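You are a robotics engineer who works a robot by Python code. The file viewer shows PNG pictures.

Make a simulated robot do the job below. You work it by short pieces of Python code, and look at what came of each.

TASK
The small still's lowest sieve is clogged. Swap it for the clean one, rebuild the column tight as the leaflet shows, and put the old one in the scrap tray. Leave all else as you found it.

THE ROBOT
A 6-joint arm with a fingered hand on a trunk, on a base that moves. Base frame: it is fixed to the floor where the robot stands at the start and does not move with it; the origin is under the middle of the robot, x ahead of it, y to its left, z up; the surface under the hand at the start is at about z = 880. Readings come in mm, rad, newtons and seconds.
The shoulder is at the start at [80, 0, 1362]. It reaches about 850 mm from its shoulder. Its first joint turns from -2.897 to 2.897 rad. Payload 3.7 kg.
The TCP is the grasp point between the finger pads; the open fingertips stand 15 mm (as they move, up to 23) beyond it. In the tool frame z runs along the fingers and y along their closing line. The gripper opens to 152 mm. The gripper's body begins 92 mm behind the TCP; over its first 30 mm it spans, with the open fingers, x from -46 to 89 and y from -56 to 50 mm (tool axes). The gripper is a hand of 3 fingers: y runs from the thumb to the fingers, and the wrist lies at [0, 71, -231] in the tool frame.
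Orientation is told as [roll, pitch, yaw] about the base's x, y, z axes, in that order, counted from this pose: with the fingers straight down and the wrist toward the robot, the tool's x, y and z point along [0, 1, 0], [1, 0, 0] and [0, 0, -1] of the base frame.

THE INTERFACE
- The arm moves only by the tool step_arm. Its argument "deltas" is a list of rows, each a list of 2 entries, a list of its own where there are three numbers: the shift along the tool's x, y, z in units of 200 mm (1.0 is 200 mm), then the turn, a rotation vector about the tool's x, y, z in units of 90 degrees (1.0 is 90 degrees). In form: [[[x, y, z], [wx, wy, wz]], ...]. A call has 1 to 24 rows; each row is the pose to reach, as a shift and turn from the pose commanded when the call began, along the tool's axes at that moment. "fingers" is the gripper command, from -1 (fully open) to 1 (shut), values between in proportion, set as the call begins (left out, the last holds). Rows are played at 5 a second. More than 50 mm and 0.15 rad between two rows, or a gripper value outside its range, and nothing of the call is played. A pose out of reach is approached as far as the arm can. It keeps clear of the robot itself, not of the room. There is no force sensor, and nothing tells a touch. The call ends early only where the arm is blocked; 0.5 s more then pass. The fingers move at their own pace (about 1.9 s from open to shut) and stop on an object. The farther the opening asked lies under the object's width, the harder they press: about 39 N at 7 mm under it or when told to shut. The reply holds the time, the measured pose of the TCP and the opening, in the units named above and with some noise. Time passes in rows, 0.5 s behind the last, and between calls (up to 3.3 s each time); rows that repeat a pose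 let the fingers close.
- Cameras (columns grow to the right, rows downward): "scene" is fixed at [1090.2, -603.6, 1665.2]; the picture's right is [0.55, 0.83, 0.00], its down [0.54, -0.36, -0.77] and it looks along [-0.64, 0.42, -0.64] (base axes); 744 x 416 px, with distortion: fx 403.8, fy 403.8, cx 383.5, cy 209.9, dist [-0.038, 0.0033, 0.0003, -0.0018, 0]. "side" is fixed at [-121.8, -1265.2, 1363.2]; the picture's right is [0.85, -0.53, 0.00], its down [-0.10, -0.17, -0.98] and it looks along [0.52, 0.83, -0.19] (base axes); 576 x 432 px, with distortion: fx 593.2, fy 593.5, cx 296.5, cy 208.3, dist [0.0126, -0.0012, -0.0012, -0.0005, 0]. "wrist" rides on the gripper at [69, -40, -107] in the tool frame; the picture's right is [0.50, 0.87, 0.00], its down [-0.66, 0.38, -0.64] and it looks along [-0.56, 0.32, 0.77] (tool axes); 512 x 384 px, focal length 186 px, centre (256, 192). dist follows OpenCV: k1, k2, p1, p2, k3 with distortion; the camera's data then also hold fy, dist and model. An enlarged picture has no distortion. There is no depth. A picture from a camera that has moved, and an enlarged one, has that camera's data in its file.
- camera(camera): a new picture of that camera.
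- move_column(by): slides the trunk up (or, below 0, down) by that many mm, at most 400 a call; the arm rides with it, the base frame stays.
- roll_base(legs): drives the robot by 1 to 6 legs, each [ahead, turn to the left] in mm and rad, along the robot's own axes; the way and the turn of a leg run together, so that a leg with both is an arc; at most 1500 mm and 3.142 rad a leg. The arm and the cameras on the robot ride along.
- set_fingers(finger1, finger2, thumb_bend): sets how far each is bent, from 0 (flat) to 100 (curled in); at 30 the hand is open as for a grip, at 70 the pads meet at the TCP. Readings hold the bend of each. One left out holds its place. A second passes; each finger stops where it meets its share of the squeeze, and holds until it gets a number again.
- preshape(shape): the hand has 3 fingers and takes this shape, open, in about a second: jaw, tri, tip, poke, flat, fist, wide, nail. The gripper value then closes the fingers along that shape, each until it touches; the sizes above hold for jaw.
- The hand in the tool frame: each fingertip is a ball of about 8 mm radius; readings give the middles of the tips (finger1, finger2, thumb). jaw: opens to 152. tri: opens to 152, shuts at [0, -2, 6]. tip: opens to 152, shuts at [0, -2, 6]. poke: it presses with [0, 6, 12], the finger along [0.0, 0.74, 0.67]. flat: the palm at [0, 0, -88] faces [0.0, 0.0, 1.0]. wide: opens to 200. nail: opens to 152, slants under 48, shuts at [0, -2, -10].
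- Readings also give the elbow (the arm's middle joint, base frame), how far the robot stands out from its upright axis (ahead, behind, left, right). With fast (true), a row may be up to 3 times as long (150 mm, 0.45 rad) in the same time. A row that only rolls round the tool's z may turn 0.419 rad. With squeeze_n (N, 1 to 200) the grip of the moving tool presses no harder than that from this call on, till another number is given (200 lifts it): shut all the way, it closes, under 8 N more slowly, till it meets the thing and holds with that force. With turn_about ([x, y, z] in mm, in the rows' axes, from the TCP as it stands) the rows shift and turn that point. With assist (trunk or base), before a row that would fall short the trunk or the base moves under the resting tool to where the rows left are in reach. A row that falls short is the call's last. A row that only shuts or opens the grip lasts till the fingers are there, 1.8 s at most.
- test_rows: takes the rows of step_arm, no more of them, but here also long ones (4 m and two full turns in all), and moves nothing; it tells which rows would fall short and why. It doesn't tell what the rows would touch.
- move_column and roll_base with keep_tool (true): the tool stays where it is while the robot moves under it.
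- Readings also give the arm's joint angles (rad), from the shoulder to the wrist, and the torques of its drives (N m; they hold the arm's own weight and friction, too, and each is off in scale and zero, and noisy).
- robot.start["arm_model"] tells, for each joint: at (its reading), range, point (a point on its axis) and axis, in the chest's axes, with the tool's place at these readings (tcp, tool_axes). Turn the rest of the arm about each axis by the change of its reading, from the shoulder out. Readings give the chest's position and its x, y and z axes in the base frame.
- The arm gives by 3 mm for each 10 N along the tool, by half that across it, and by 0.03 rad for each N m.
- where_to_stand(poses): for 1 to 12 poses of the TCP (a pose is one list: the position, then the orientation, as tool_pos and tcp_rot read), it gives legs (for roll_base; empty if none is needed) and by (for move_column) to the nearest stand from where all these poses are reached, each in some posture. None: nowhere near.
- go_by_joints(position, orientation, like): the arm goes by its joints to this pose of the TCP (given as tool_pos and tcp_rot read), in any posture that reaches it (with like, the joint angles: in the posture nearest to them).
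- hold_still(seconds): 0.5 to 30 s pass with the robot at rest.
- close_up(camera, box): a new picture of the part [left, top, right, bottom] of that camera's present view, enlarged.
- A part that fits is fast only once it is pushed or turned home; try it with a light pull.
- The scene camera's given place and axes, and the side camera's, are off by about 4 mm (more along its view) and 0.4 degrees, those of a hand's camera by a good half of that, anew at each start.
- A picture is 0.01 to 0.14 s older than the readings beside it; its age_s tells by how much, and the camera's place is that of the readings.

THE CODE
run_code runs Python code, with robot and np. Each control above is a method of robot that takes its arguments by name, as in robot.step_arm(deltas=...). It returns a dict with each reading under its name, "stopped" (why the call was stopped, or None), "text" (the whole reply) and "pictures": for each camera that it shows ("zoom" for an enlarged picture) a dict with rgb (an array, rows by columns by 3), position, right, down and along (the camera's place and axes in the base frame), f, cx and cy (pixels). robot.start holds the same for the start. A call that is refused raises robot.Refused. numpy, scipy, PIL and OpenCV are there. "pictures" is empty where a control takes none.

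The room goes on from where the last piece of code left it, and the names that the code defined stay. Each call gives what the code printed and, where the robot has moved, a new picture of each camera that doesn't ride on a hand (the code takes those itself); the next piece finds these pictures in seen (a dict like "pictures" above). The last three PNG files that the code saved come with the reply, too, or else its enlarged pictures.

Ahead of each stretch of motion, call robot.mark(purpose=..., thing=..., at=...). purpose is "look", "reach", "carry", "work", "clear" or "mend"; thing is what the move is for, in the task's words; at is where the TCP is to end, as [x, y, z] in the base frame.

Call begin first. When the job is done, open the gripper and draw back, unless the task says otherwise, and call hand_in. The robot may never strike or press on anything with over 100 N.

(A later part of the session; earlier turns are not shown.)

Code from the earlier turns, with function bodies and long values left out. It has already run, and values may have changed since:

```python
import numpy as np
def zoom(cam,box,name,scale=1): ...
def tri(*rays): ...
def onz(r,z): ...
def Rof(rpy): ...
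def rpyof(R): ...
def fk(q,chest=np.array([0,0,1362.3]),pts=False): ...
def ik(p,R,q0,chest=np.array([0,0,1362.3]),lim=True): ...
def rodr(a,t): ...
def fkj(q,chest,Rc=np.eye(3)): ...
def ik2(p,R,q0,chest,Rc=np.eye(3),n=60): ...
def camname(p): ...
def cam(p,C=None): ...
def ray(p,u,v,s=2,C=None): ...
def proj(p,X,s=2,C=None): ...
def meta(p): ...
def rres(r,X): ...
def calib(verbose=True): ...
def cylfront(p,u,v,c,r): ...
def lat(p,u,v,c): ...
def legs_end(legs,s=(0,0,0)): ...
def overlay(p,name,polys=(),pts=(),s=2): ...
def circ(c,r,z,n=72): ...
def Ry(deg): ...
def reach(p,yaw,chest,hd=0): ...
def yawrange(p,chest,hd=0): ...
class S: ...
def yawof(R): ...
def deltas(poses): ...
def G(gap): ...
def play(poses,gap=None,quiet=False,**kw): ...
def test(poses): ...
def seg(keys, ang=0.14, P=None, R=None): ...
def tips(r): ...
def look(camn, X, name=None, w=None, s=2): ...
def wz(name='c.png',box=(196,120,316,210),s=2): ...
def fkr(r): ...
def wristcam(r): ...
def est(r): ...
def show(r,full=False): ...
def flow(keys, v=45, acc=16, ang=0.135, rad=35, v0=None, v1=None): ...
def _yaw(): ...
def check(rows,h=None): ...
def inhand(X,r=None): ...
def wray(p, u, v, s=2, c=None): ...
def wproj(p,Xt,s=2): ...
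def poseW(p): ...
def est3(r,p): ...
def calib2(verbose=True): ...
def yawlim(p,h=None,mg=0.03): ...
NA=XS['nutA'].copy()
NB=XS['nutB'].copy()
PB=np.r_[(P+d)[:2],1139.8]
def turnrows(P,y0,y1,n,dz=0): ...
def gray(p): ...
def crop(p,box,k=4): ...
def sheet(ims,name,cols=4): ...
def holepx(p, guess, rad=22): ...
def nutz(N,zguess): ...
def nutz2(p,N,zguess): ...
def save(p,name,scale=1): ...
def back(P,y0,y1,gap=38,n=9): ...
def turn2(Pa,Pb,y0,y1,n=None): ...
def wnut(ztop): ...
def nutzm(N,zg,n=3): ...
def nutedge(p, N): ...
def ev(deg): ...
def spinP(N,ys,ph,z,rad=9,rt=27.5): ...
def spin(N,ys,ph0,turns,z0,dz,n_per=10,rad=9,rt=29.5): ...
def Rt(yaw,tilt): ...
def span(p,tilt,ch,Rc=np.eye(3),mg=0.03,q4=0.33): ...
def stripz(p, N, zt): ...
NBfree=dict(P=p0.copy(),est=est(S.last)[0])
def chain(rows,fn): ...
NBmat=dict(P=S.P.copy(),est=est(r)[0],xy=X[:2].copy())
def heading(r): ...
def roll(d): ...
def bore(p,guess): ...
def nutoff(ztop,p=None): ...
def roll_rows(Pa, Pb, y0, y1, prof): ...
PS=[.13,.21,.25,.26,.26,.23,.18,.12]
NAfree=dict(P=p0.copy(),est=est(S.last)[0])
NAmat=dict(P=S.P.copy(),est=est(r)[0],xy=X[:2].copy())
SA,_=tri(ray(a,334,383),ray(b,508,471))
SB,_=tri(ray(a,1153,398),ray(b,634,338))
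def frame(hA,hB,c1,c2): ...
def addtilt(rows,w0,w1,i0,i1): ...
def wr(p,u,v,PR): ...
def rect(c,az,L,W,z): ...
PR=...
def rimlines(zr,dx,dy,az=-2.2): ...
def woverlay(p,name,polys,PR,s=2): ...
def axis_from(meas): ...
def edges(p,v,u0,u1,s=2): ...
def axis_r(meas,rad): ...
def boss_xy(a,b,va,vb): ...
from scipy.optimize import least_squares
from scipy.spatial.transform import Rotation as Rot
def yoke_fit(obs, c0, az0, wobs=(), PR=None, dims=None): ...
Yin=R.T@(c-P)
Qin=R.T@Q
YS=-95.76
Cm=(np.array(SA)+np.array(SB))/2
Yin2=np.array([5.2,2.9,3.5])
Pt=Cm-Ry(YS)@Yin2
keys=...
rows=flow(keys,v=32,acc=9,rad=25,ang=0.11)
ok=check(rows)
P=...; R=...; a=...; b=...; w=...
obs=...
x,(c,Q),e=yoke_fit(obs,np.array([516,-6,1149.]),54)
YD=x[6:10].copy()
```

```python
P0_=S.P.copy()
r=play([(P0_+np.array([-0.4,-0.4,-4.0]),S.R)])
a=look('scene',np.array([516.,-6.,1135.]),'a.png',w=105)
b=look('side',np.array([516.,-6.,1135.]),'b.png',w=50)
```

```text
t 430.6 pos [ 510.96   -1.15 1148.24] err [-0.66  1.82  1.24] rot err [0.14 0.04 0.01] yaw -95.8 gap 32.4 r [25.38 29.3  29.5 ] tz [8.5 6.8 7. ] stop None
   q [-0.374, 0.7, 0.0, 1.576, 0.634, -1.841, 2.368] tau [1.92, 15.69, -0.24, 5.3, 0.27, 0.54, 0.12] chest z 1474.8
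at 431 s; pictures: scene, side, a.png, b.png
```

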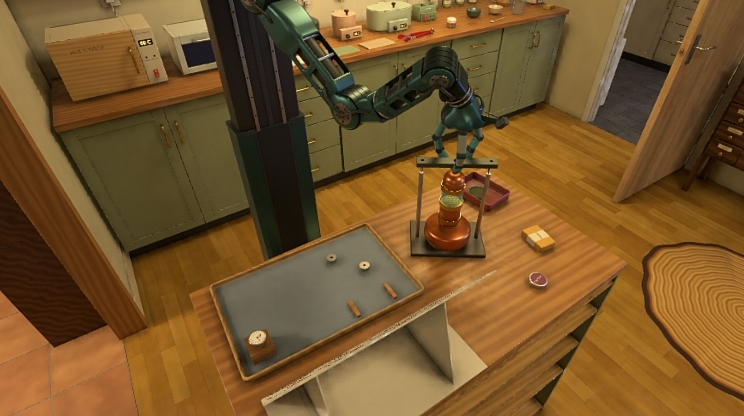

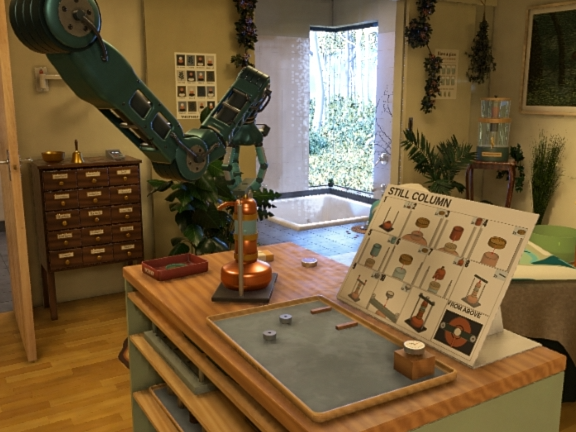

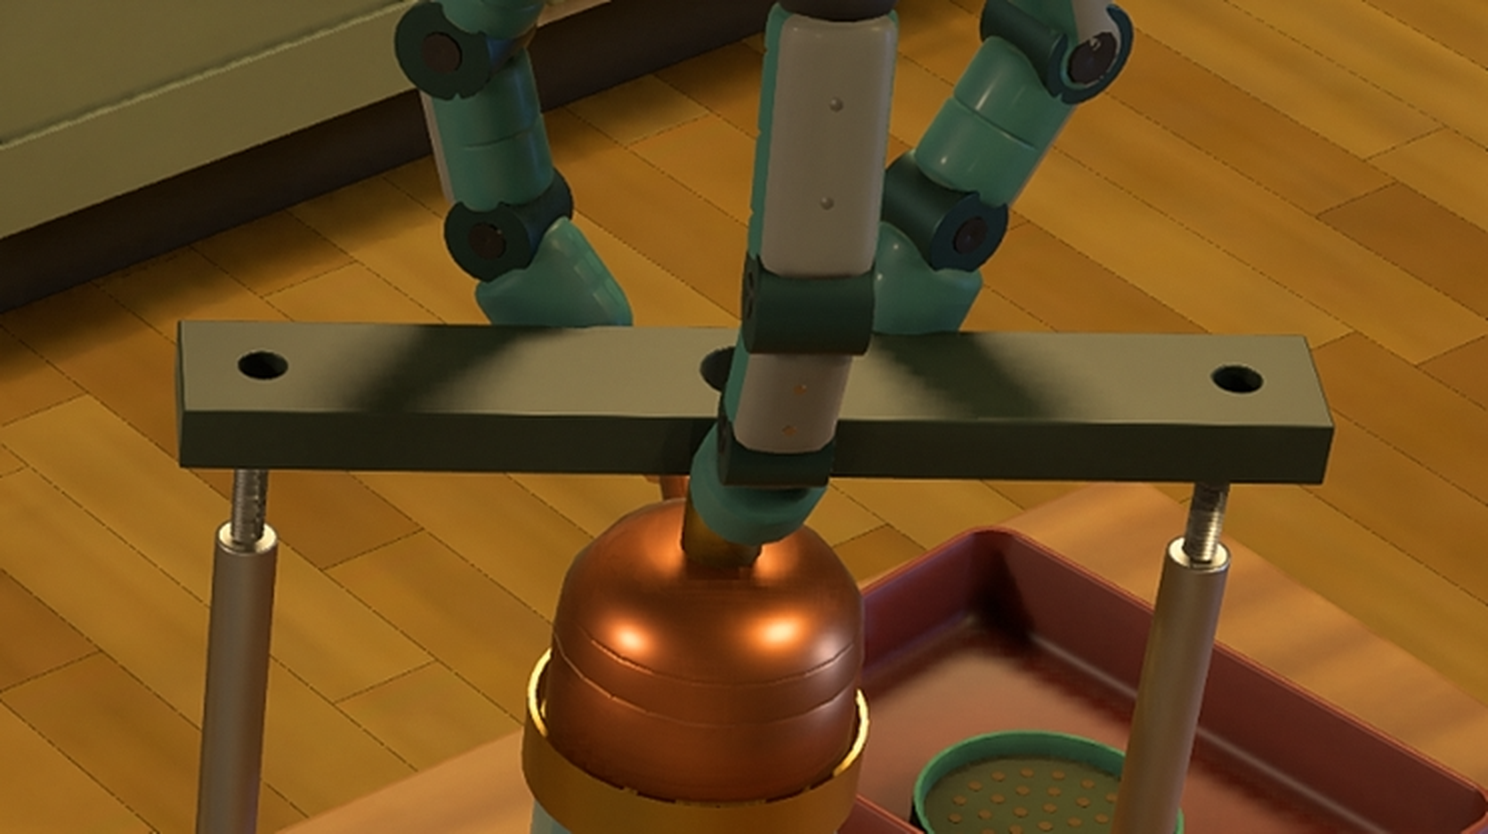

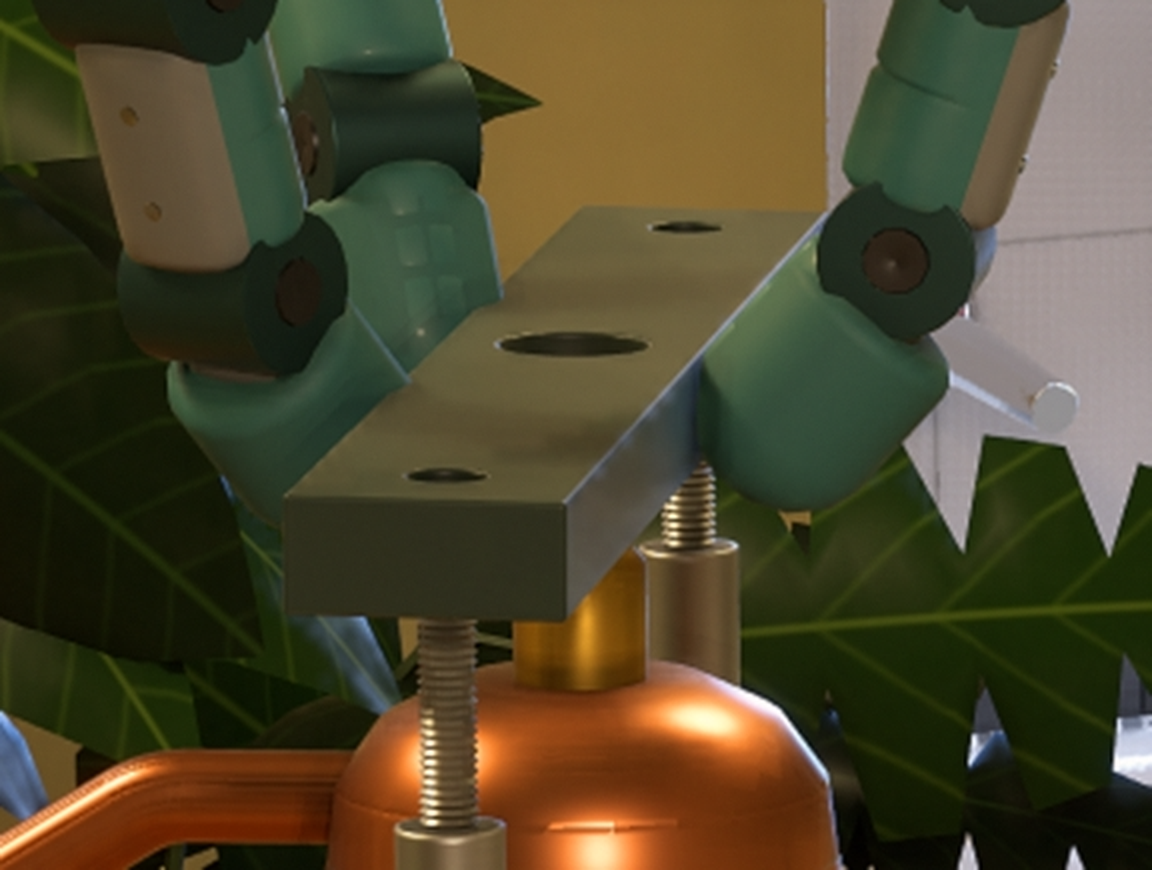

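```python
obs=[(a,180,320,(-1,1,0)),(a,185,410,(-1,-1,0)),(a,1333,428,(1,-1,0)),(a,1306,336,(1,1,0)),(a,180,466,(-1,-1,1)),(a,1323,484,(1,-1,1)),
     (a,263,364.5,'h-'),(a,1238,379,'h+'),
     (b,285,496,(-1,1,0)),(b,567,502,(-1,-1,0)),(b,583,206,(1,1,0)),(b,285,613,(-1,1,1)),(b,567,620,(-1,-1,1)),(b,446,475,'h-'),(b,572,343.5,'h0'),(b,684,227,'h+')]
x,(c,Q),e=yoke_fit(obs,np.array([516,-6,1145.]),54,dims=YD); print(np.round(x,2),e)
for s,T_ in ((-1,(468.07,-72.5)),(1,(563.75,60.68))):
    hb=c+Q@np.array([s*YD[3],0,-YD[2]]); print('hole bottom',hb,'off',hb[:2]-T_)
```

```text
[ 516.45   -5.46 1144.42   54.33   -0.18    0.7 ] 0.12400191823954203
hole bottom [ 468.61  -71.87 1132.58] off [0.54 0.63]
hole bottom [ 564.1    61.17 1133.08] off [0.35 0.49]
at 431 s; pictures: none, as the robot has not moved
```

```python
P0_=S.P.copy()
r=play([(P0_+np.array([-0.2,-0.6,-1.0]),S.R),(P0_+np.array([-0.2,-0.6,-3.5]),S.R),(P0_+np.array([-0.2,-0.6,-7.0]),S.R)])
a=look('scene',np.array([516.,-6.,1135.]),'a.png',w=105)
b=look('side',np.array([516.,-6.,1135.]),'b.png',w=50)
```

```text
t 431.6 pos [ 510.64   -2.24 1141.81] err [-0.78  1.33  1.81] rot err [0.11 0.07 0.02] yaw -95.7 gap 32.7 r [25.38 29.3  29.2 ] tz [8.5 6.8 6. ] stop None
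   q [-0.37, 0.689, 0.0, 1.569, 0.632, -1.829, 2.356] tau [0.56, 15.52, -0.57, 6.01, 0.02, 0.66, 0.08] chest z 1474.8
at 432 s; pictures: scene, side, a.png, b.png
```

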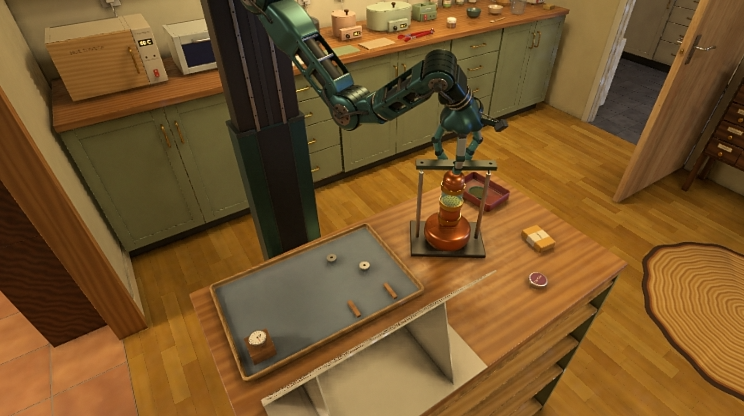

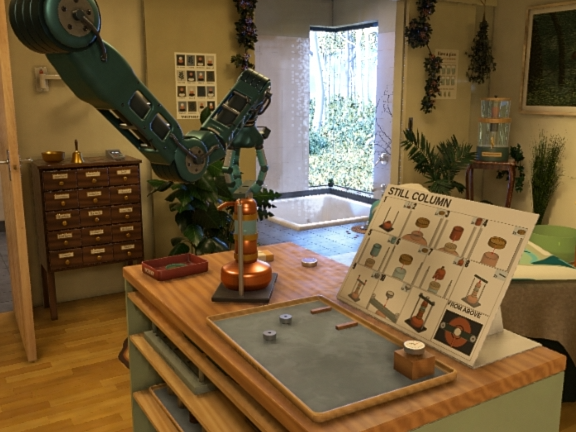

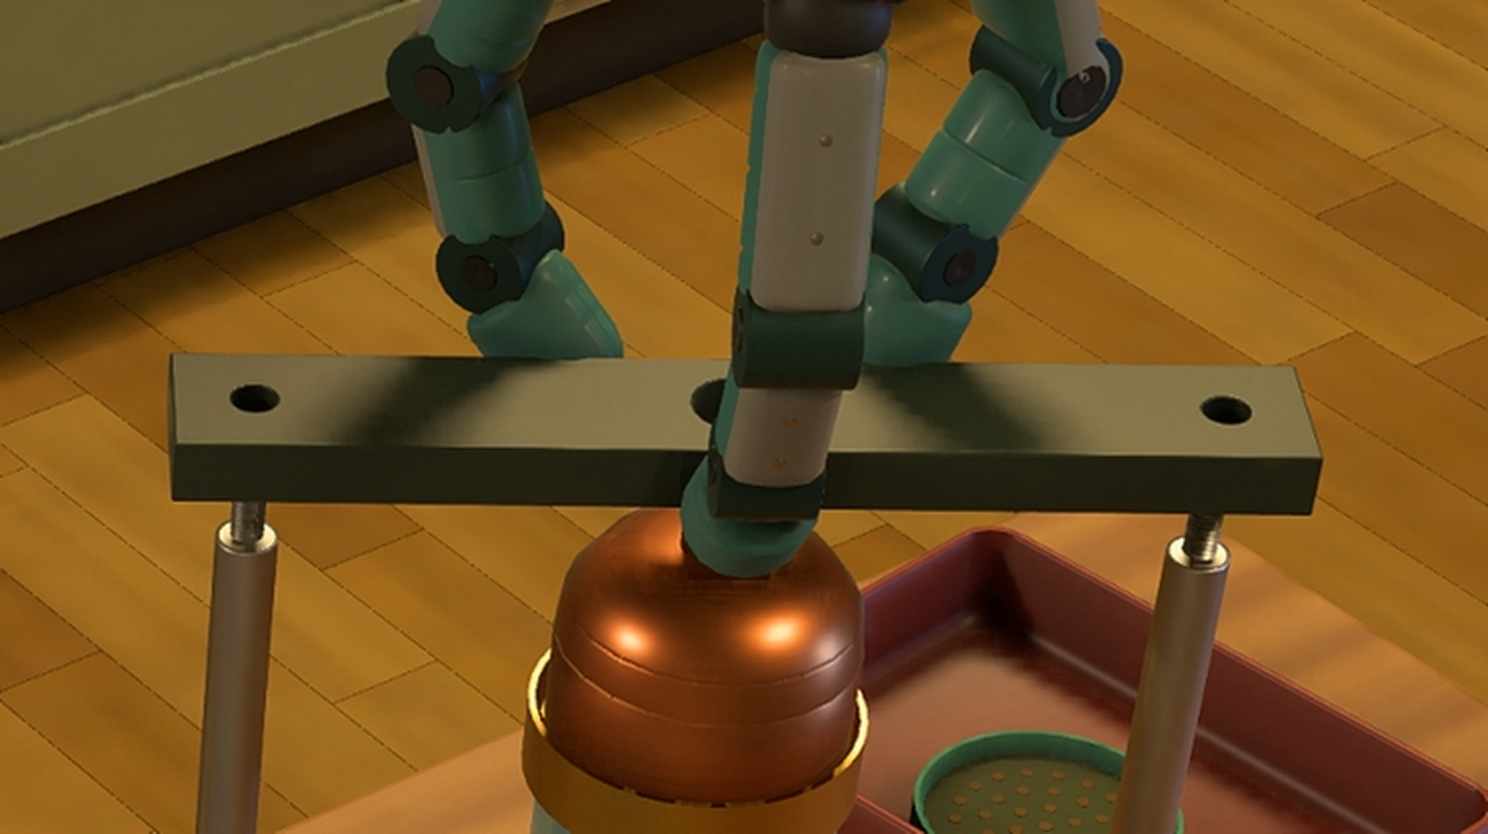

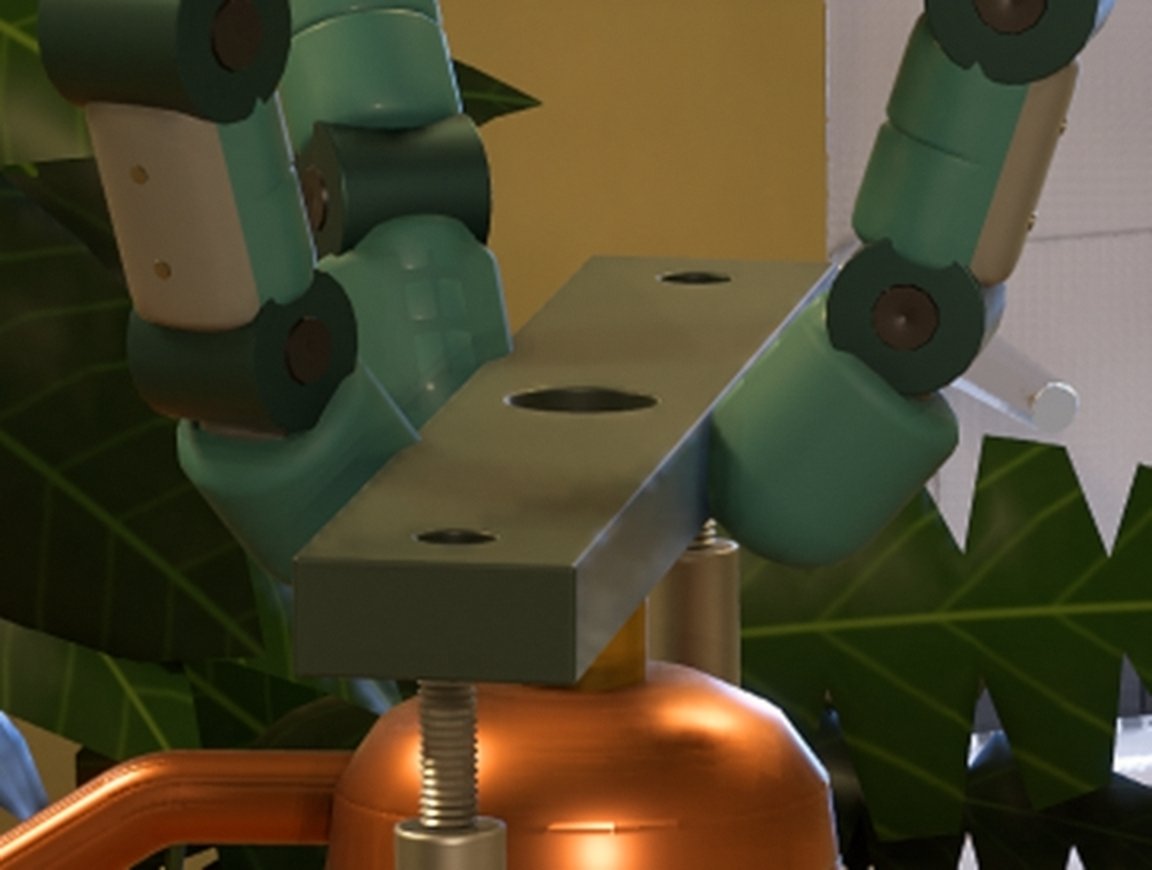

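```python
P0_=S.P.copy()
r=play([(P0_+np.array([-0.3,0.15,-dz]),S.R) for dz in (2.5,6,10,13.5,16.3,18.3)])
a=look('scene',np.array([516.,-6.,1120.]),'a.png',w=105)
b=look('side',np.array([516.,-6.,1120.]),'b.png',w=50)
w=wz('c.png',box=(136,70,376,250))
```

```text
t 433.3 pos [ 510.34   -3.6  1124.85] err [-0.78 -0.17  3.15] rot err [ 0.06 -0.01 -0.09] yaw -95.8 gap 32.7 r [25.86 29.3  29.2 ] tz [8.7 6.8 6. ] stop None
   q [-0.37, 0.663, 0.0, 1.548, 0.623, -1.791, 2.328] tau [1.01, 15.21, -0.72, 5.44, 0.32, 0.38, 0.11] chest z 1474.8
at 433 s; pictures: scene, side, a.png, b.png, c.png
```

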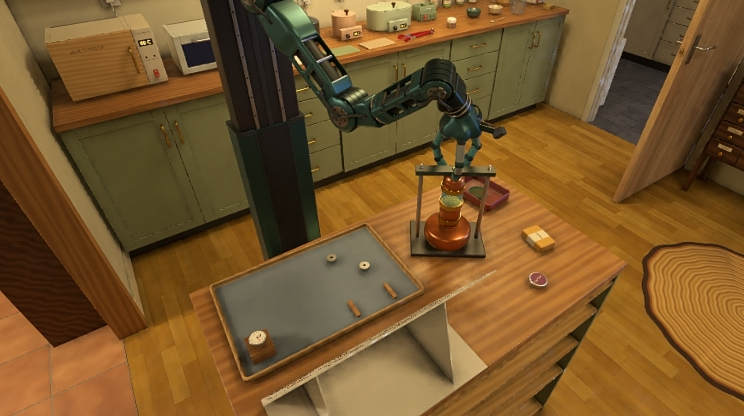

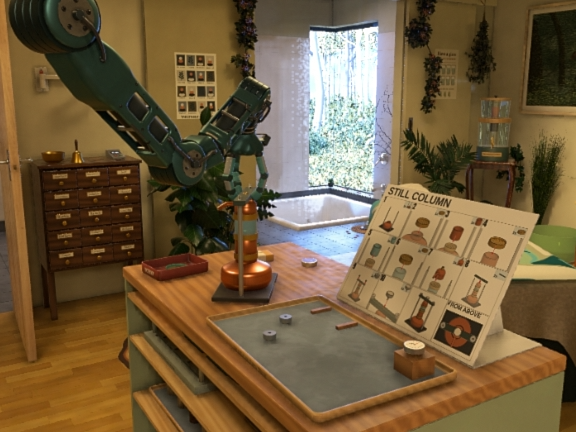

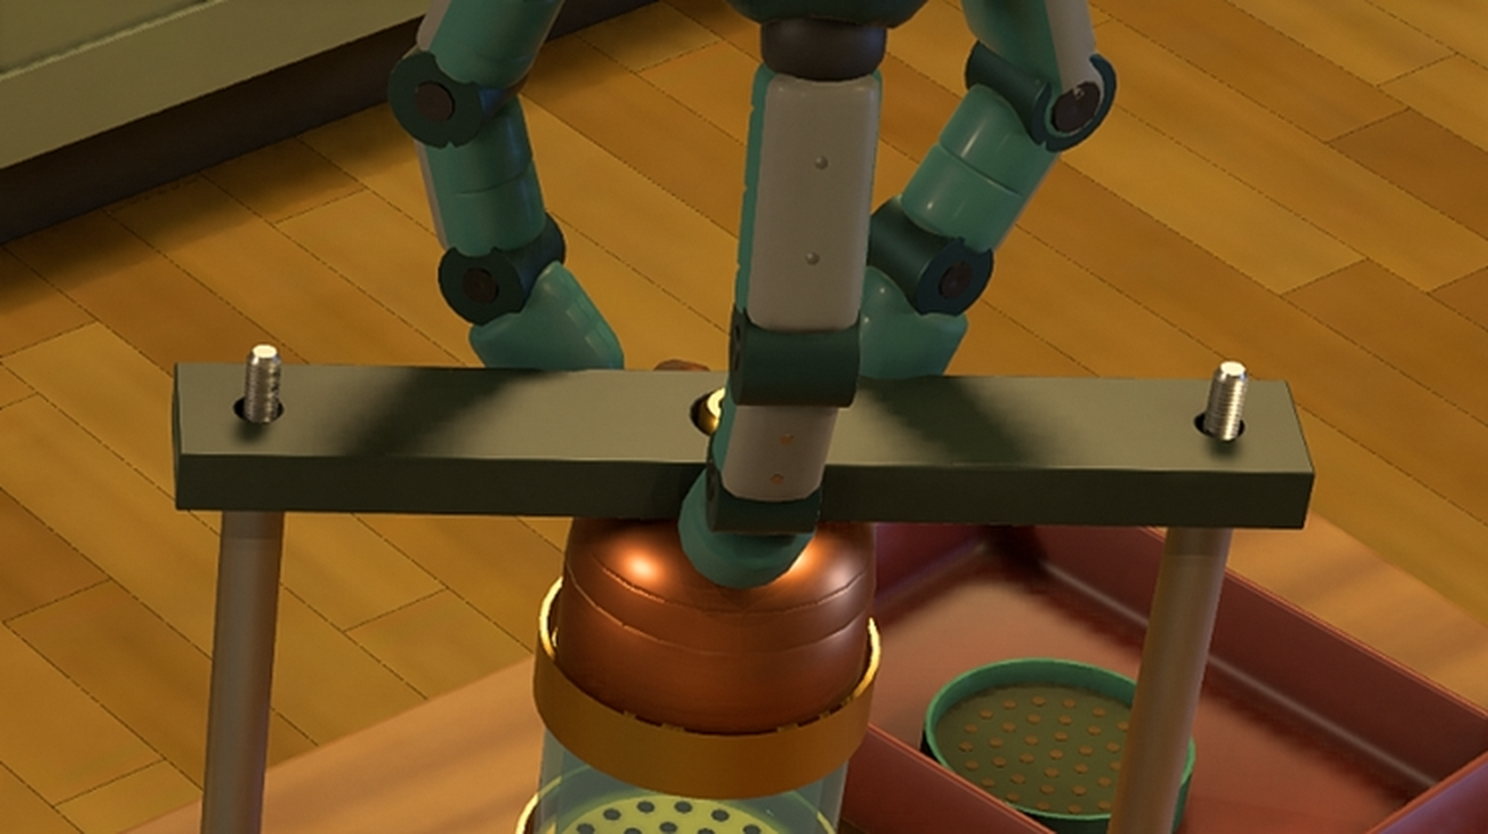

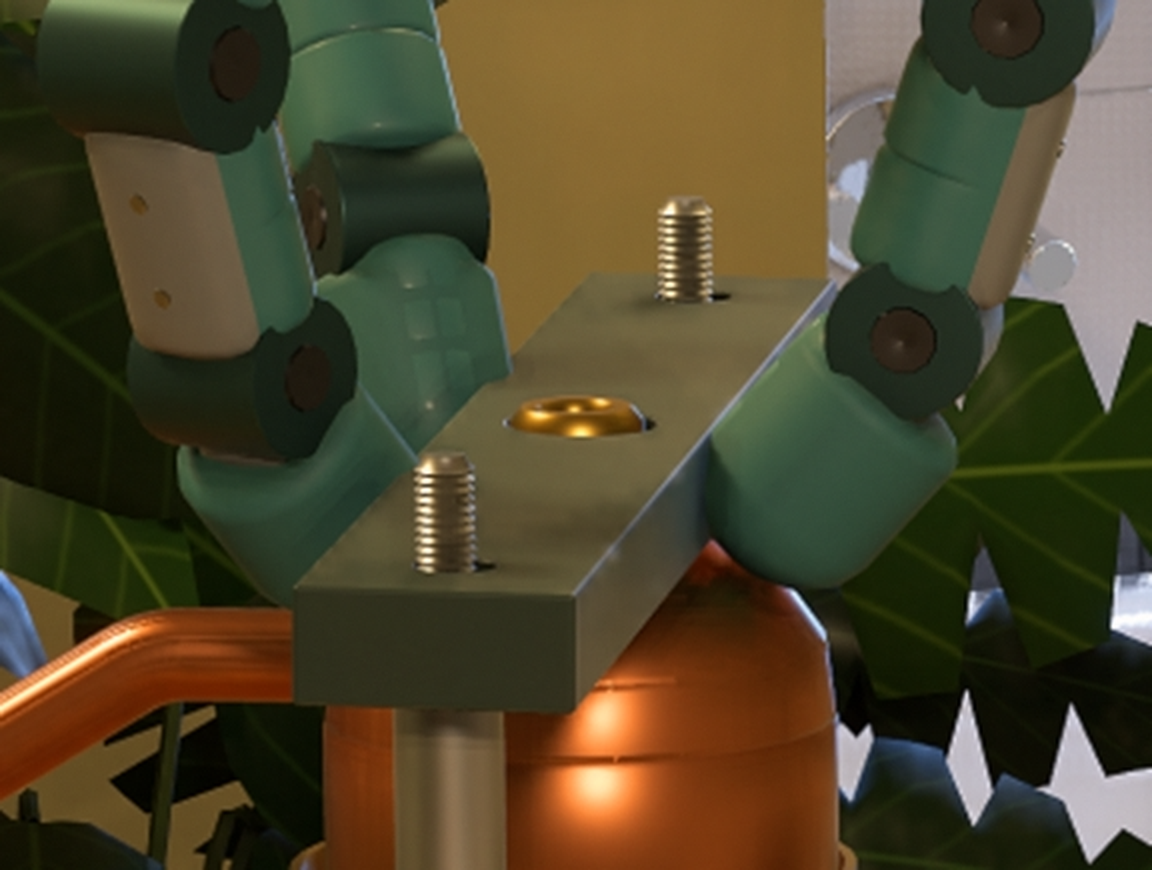

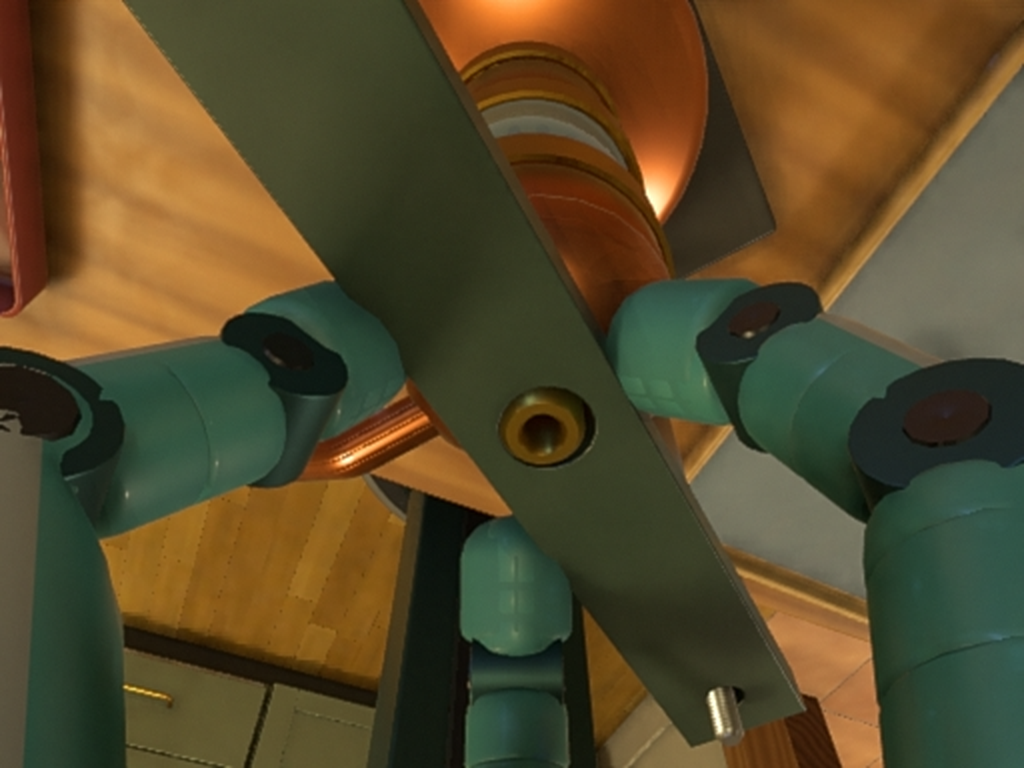

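```python
obs=[(a,177,363,(-1,1,0)),(a,181,455,(-1,-1,0)),(a,1313,472,(1,-1,0)),(a,1286,381,(1,1,0)),(a,177,508,(-1,-1,1)),(a,1304,527,(1,-1,1)),
     (b,295,589,(-1,1,0)),(b,576,595,(-1,-1,0)),(b,592,274,(1,1,0)),(b,295,705,(-1,1,1)),(b,575,712,(-1,-1,1))]
x,(c,Q),e=yoke_fit(obs,np.array([516,-6,1121.]),54,dims=YD); print(np.round(x,2),e)
print(PS,PR); print(NB,NA,PB); print(NBfree,NAfree); print(NBmat,NAmat)
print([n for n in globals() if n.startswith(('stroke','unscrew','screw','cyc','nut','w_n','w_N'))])
a=look('scene',np.array([447.,-280.,895.]),'a.png',w=80)
b=look('side',np.array([447.,-280.,895.]),'b.png',w=60)
for p in [(482,-252,902),(482,-252,960),(490,-240,1040),(530,-130,1150),(563.8,60.3,1160),(563.8,60.3,1143),(563.8,60.3,1139.5),(468,-72.6,1140),(411,-309,902)]:
    print(p,yawlim(np.array(p,float)))
```

```text
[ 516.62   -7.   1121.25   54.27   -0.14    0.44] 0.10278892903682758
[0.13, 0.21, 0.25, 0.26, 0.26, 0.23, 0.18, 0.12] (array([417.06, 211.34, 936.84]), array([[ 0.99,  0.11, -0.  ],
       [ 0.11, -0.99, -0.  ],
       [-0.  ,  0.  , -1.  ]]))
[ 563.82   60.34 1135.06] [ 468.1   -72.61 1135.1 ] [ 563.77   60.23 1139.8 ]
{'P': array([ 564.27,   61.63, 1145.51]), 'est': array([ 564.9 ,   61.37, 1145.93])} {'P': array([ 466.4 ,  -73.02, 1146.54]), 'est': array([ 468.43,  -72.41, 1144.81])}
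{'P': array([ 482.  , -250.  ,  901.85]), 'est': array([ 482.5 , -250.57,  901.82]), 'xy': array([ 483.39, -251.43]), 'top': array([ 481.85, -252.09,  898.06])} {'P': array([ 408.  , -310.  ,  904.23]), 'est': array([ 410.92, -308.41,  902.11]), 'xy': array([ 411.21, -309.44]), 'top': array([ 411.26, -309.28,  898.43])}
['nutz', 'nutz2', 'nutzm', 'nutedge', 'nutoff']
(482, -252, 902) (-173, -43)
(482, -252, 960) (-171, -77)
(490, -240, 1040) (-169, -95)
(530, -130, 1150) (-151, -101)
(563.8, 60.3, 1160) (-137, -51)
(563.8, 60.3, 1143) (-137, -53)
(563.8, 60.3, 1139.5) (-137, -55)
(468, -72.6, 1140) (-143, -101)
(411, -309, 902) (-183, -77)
at 433 s; pictures: a.png, b.png
```

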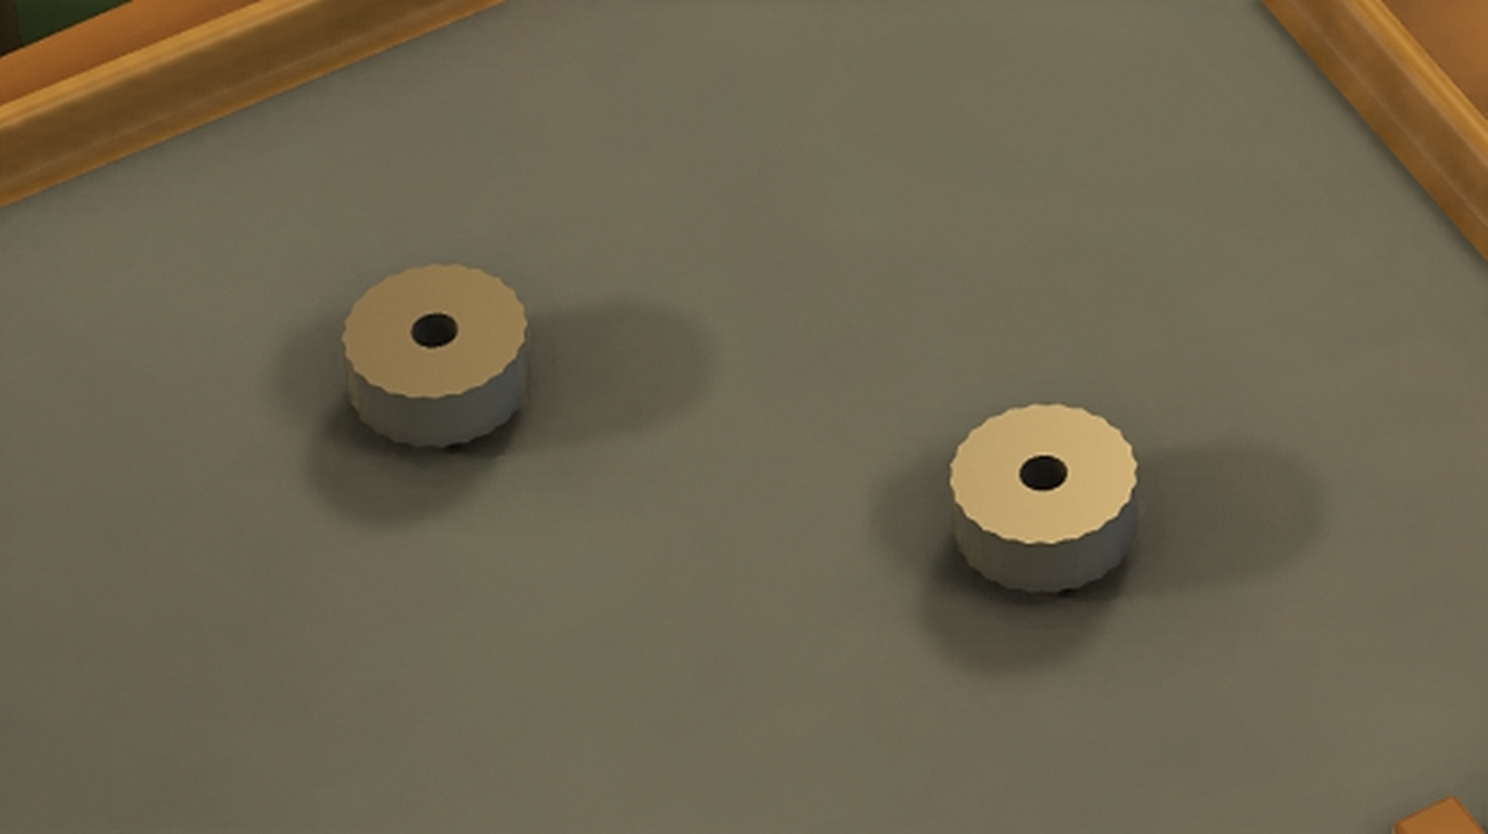

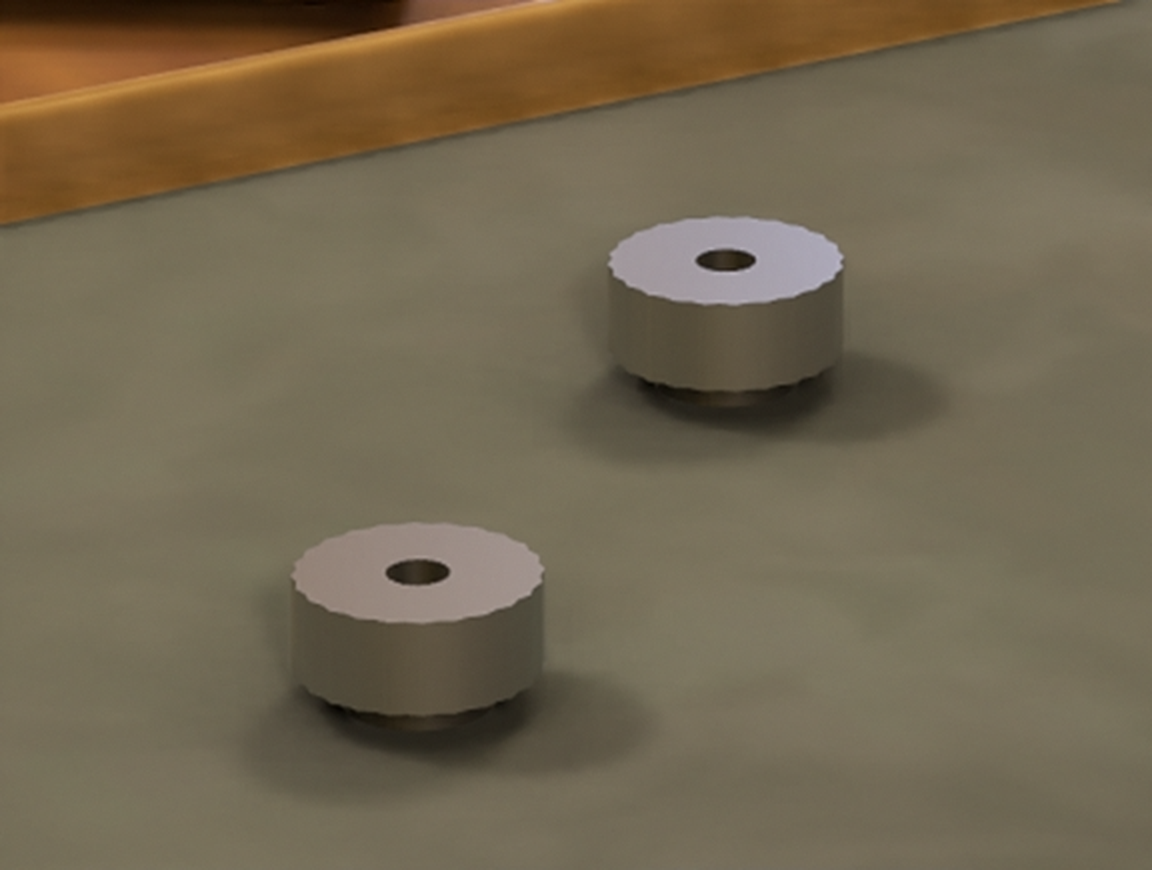

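```python
nB=tri(ray(a,1043,472.5),ray(b,726,260)); nA=tri(ray(a,435,329.5),ray(b,418,572)); print(nB,nA)
L=S.log if hasattr(S,'log') else log
print(len(L), type(L[0]), [type(x) for x in L[0]] if isinstance(L[0],tuple) else L[0].keys())
def yawof(R_): return round(float(np.degrees(np.arctan2(R_[1,1],R_[0,1]))),1)
for i,e_ in enumerate(L):
    P_,R_,d_=e_[0],e_[1],e_[2]
    if 150<d_['t']<260: print(i,d_['t'],np.round(P_,1),yawof(R_),d_['tool_pos'],round(np.degrees(d_['tcp_rot'][2]),1),d_['finger_gap'],d_['joint torques'][-1])
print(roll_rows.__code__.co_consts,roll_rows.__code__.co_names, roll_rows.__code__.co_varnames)
print(roll_rows(np.zeros(3),np.array([0,0,1.]),0,-80,[1,2,1]))
```

```text
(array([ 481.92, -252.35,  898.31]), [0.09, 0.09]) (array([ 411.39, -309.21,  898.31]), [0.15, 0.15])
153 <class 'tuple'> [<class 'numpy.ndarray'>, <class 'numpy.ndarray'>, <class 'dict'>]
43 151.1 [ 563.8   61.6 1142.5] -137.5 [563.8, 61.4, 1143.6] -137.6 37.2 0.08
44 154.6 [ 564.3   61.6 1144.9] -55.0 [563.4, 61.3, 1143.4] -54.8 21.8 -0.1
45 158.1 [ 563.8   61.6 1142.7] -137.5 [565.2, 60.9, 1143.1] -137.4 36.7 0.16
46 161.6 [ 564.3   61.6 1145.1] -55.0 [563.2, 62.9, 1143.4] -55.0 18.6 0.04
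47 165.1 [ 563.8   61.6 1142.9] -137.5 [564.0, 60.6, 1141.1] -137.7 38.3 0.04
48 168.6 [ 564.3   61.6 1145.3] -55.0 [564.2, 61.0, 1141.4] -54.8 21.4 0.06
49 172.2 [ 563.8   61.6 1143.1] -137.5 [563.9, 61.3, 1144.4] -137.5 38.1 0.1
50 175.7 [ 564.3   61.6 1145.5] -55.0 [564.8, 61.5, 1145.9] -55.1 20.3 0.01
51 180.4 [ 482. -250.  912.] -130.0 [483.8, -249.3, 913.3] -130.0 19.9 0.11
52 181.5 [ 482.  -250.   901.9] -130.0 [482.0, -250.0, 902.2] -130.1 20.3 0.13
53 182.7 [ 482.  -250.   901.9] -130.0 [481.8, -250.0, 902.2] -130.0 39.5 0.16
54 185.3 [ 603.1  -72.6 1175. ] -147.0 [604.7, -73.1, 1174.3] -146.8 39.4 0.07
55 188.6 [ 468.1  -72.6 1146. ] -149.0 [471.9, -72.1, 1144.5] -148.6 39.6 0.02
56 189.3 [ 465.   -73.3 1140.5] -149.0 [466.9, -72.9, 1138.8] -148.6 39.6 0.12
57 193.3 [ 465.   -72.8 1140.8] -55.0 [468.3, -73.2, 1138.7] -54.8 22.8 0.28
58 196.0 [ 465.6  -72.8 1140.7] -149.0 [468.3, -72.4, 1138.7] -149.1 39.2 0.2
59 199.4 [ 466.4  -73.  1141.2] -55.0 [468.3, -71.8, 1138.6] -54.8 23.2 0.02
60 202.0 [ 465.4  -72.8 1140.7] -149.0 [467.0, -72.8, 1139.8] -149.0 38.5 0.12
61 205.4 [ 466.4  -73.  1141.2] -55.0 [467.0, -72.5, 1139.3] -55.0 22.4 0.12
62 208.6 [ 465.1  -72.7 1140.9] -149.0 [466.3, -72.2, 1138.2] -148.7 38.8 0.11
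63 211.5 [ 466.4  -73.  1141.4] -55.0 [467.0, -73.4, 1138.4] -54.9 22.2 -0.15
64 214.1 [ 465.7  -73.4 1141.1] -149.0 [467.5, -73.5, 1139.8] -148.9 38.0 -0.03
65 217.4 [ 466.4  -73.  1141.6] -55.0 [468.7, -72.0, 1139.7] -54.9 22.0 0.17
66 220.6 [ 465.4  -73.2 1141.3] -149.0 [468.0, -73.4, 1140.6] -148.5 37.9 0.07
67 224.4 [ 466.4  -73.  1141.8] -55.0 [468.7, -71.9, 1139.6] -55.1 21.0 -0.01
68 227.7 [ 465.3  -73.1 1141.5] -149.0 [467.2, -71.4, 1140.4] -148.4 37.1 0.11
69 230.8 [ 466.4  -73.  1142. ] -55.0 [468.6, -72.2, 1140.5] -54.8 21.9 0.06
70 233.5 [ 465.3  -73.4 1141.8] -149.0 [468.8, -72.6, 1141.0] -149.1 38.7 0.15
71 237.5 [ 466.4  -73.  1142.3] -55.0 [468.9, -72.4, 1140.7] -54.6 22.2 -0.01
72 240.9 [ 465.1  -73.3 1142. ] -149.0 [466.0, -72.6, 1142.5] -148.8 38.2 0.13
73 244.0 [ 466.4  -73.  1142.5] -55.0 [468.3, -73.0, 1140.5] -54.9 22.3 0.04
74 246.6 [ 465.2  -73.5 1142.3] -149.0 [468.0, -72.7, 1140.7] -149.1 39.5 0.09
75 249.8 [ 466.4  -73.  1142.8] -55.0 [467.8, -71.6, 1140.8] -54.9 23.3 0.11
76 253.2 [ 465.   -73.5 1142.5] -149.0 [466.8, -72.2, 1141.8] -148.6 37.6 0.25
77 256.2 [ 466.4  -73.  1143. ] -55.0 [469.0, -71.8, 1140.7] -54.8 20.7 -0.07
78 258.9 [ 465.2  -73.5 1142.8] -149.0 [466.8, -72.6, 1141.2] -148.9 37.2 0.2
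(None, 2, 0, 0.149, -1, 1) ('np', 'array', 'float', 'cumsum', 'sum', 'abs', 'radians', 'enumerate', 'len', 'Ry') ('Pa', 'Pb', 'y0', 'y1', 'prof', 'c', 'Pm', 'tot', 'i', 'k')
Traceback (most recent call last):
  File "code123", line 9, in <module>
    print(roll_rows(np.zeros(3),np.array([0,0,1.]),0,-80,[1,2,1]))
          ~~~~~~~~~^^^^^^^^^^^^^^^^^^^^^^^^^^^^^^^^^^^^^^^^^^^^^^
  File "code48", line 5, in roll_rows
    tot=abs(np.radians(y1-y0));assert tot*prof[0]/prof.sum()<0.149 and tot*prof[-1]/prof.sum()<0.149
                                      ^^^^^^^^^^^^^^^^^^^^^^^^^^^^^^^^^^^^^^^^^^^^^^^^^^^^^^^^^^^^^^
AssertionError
at 433 s; pictures: none, as the robot has not moved
```

```python
YK1={'P':S.P.copy()}
Pa=S.P.copy()
robot.mark(purpose="clear",thing="yoke",at=[float(Pa[0]),float(Pa[1]),1158.])
r=play([(S.P,S.R)],gap=62)
print(r['bend'])
assert min(np.hypot(t[0],t[1]) for t in r['fingertips'])>37
r=play(flow([(np.array([Pa[0],Pa[1],1158.]),YS)],v=30,acc=16))
Pn=np.array([482.0,-252.0,902.2])
keys=[(np.array([520,-50,1166.]),-100.),(np.array([525,-135,1155.]),-108.),(np.array([492,-238,1030.]),-106.),(np.array([Pn[0],Pn[1],975.]),-103.),(Pn,-103.)]
rows=flow(keys,v=44,acc=14,rad=25)
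print(len(rows)); ok=check(rows)
if ok:
    robot.mark(purpose="reach",thing="first knurled nut",at=[float(v) for v in Pn])
    r=play(rows,gap=42,squeeze_n=20)
    w=wz('c.png')
    P,R=est3(r,w); print(P)
    a=look('scene',np.array([516.,-6.,1090.]),'a.png',w=130)
    b=look('side',np.array([482.,-252.,900.]),'b.png',w=60)
```

```text
t 434.6 pos [ 510.44   -3.35 1125.1 ] err [-0.68  0.07  3.4 ] rot err [ 0.13  0.02 -0.05] yaw -95.8 gap 62.7 r [40.52 39.39 39.4 ] tz [6.7 5.8 5.9] stop None
   q [-0.37, 0.663, 0.0, 1.55, 0.625, -1.791, 2.328] tau [0.63, 14.5, -0.64, 5.17, 0.29, 0.39, -0.01] chest z 1474.8
[53.0, 54.0, 53.0]
t 435.6 pos [ 509.4    -2.92 1160.99] err [-1.71  0.5   2.99] rot err [0.23 0.01 0.02] yaw -95.7 gap 63.0 r [40.52 39.39 39.4 ] tz [6.7 5.8 5.9] stop None
   q [-0.372, 0.716, 0.0, 1.599, 0.641, -1.871, 2.391] tau [1.65, 15.38, -0.97, 4.26, 0.22, 0.38, 0.1] chest z 1474.8
13
rows 13 bad [] margin 0.063 q end [ 0.19  0.32  0.    1.27  0.7  -1.56  1.62]
t 438.5 pos [ 481.76 -250.87  901.62] err [-0.24  1.13 -0.58] rot err [0.04 0.1  0.18] yaw -102.8 gap 42.3 r [28.85 29.21 28.8 ] tz [5.9 5.9 6. ] stop None
   q [0.19, 0.321, 0.0, 1.272, 0.698, -1.56, 1.621] tau [0.48, 10.67, -0.15, 5.26, 0.34, -0.05, 0.18] chest z 1474.8
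[ 481.63 -251.31  901.94]
at 439 s; pictures: scene, side, c.png, a.png, b.png
```

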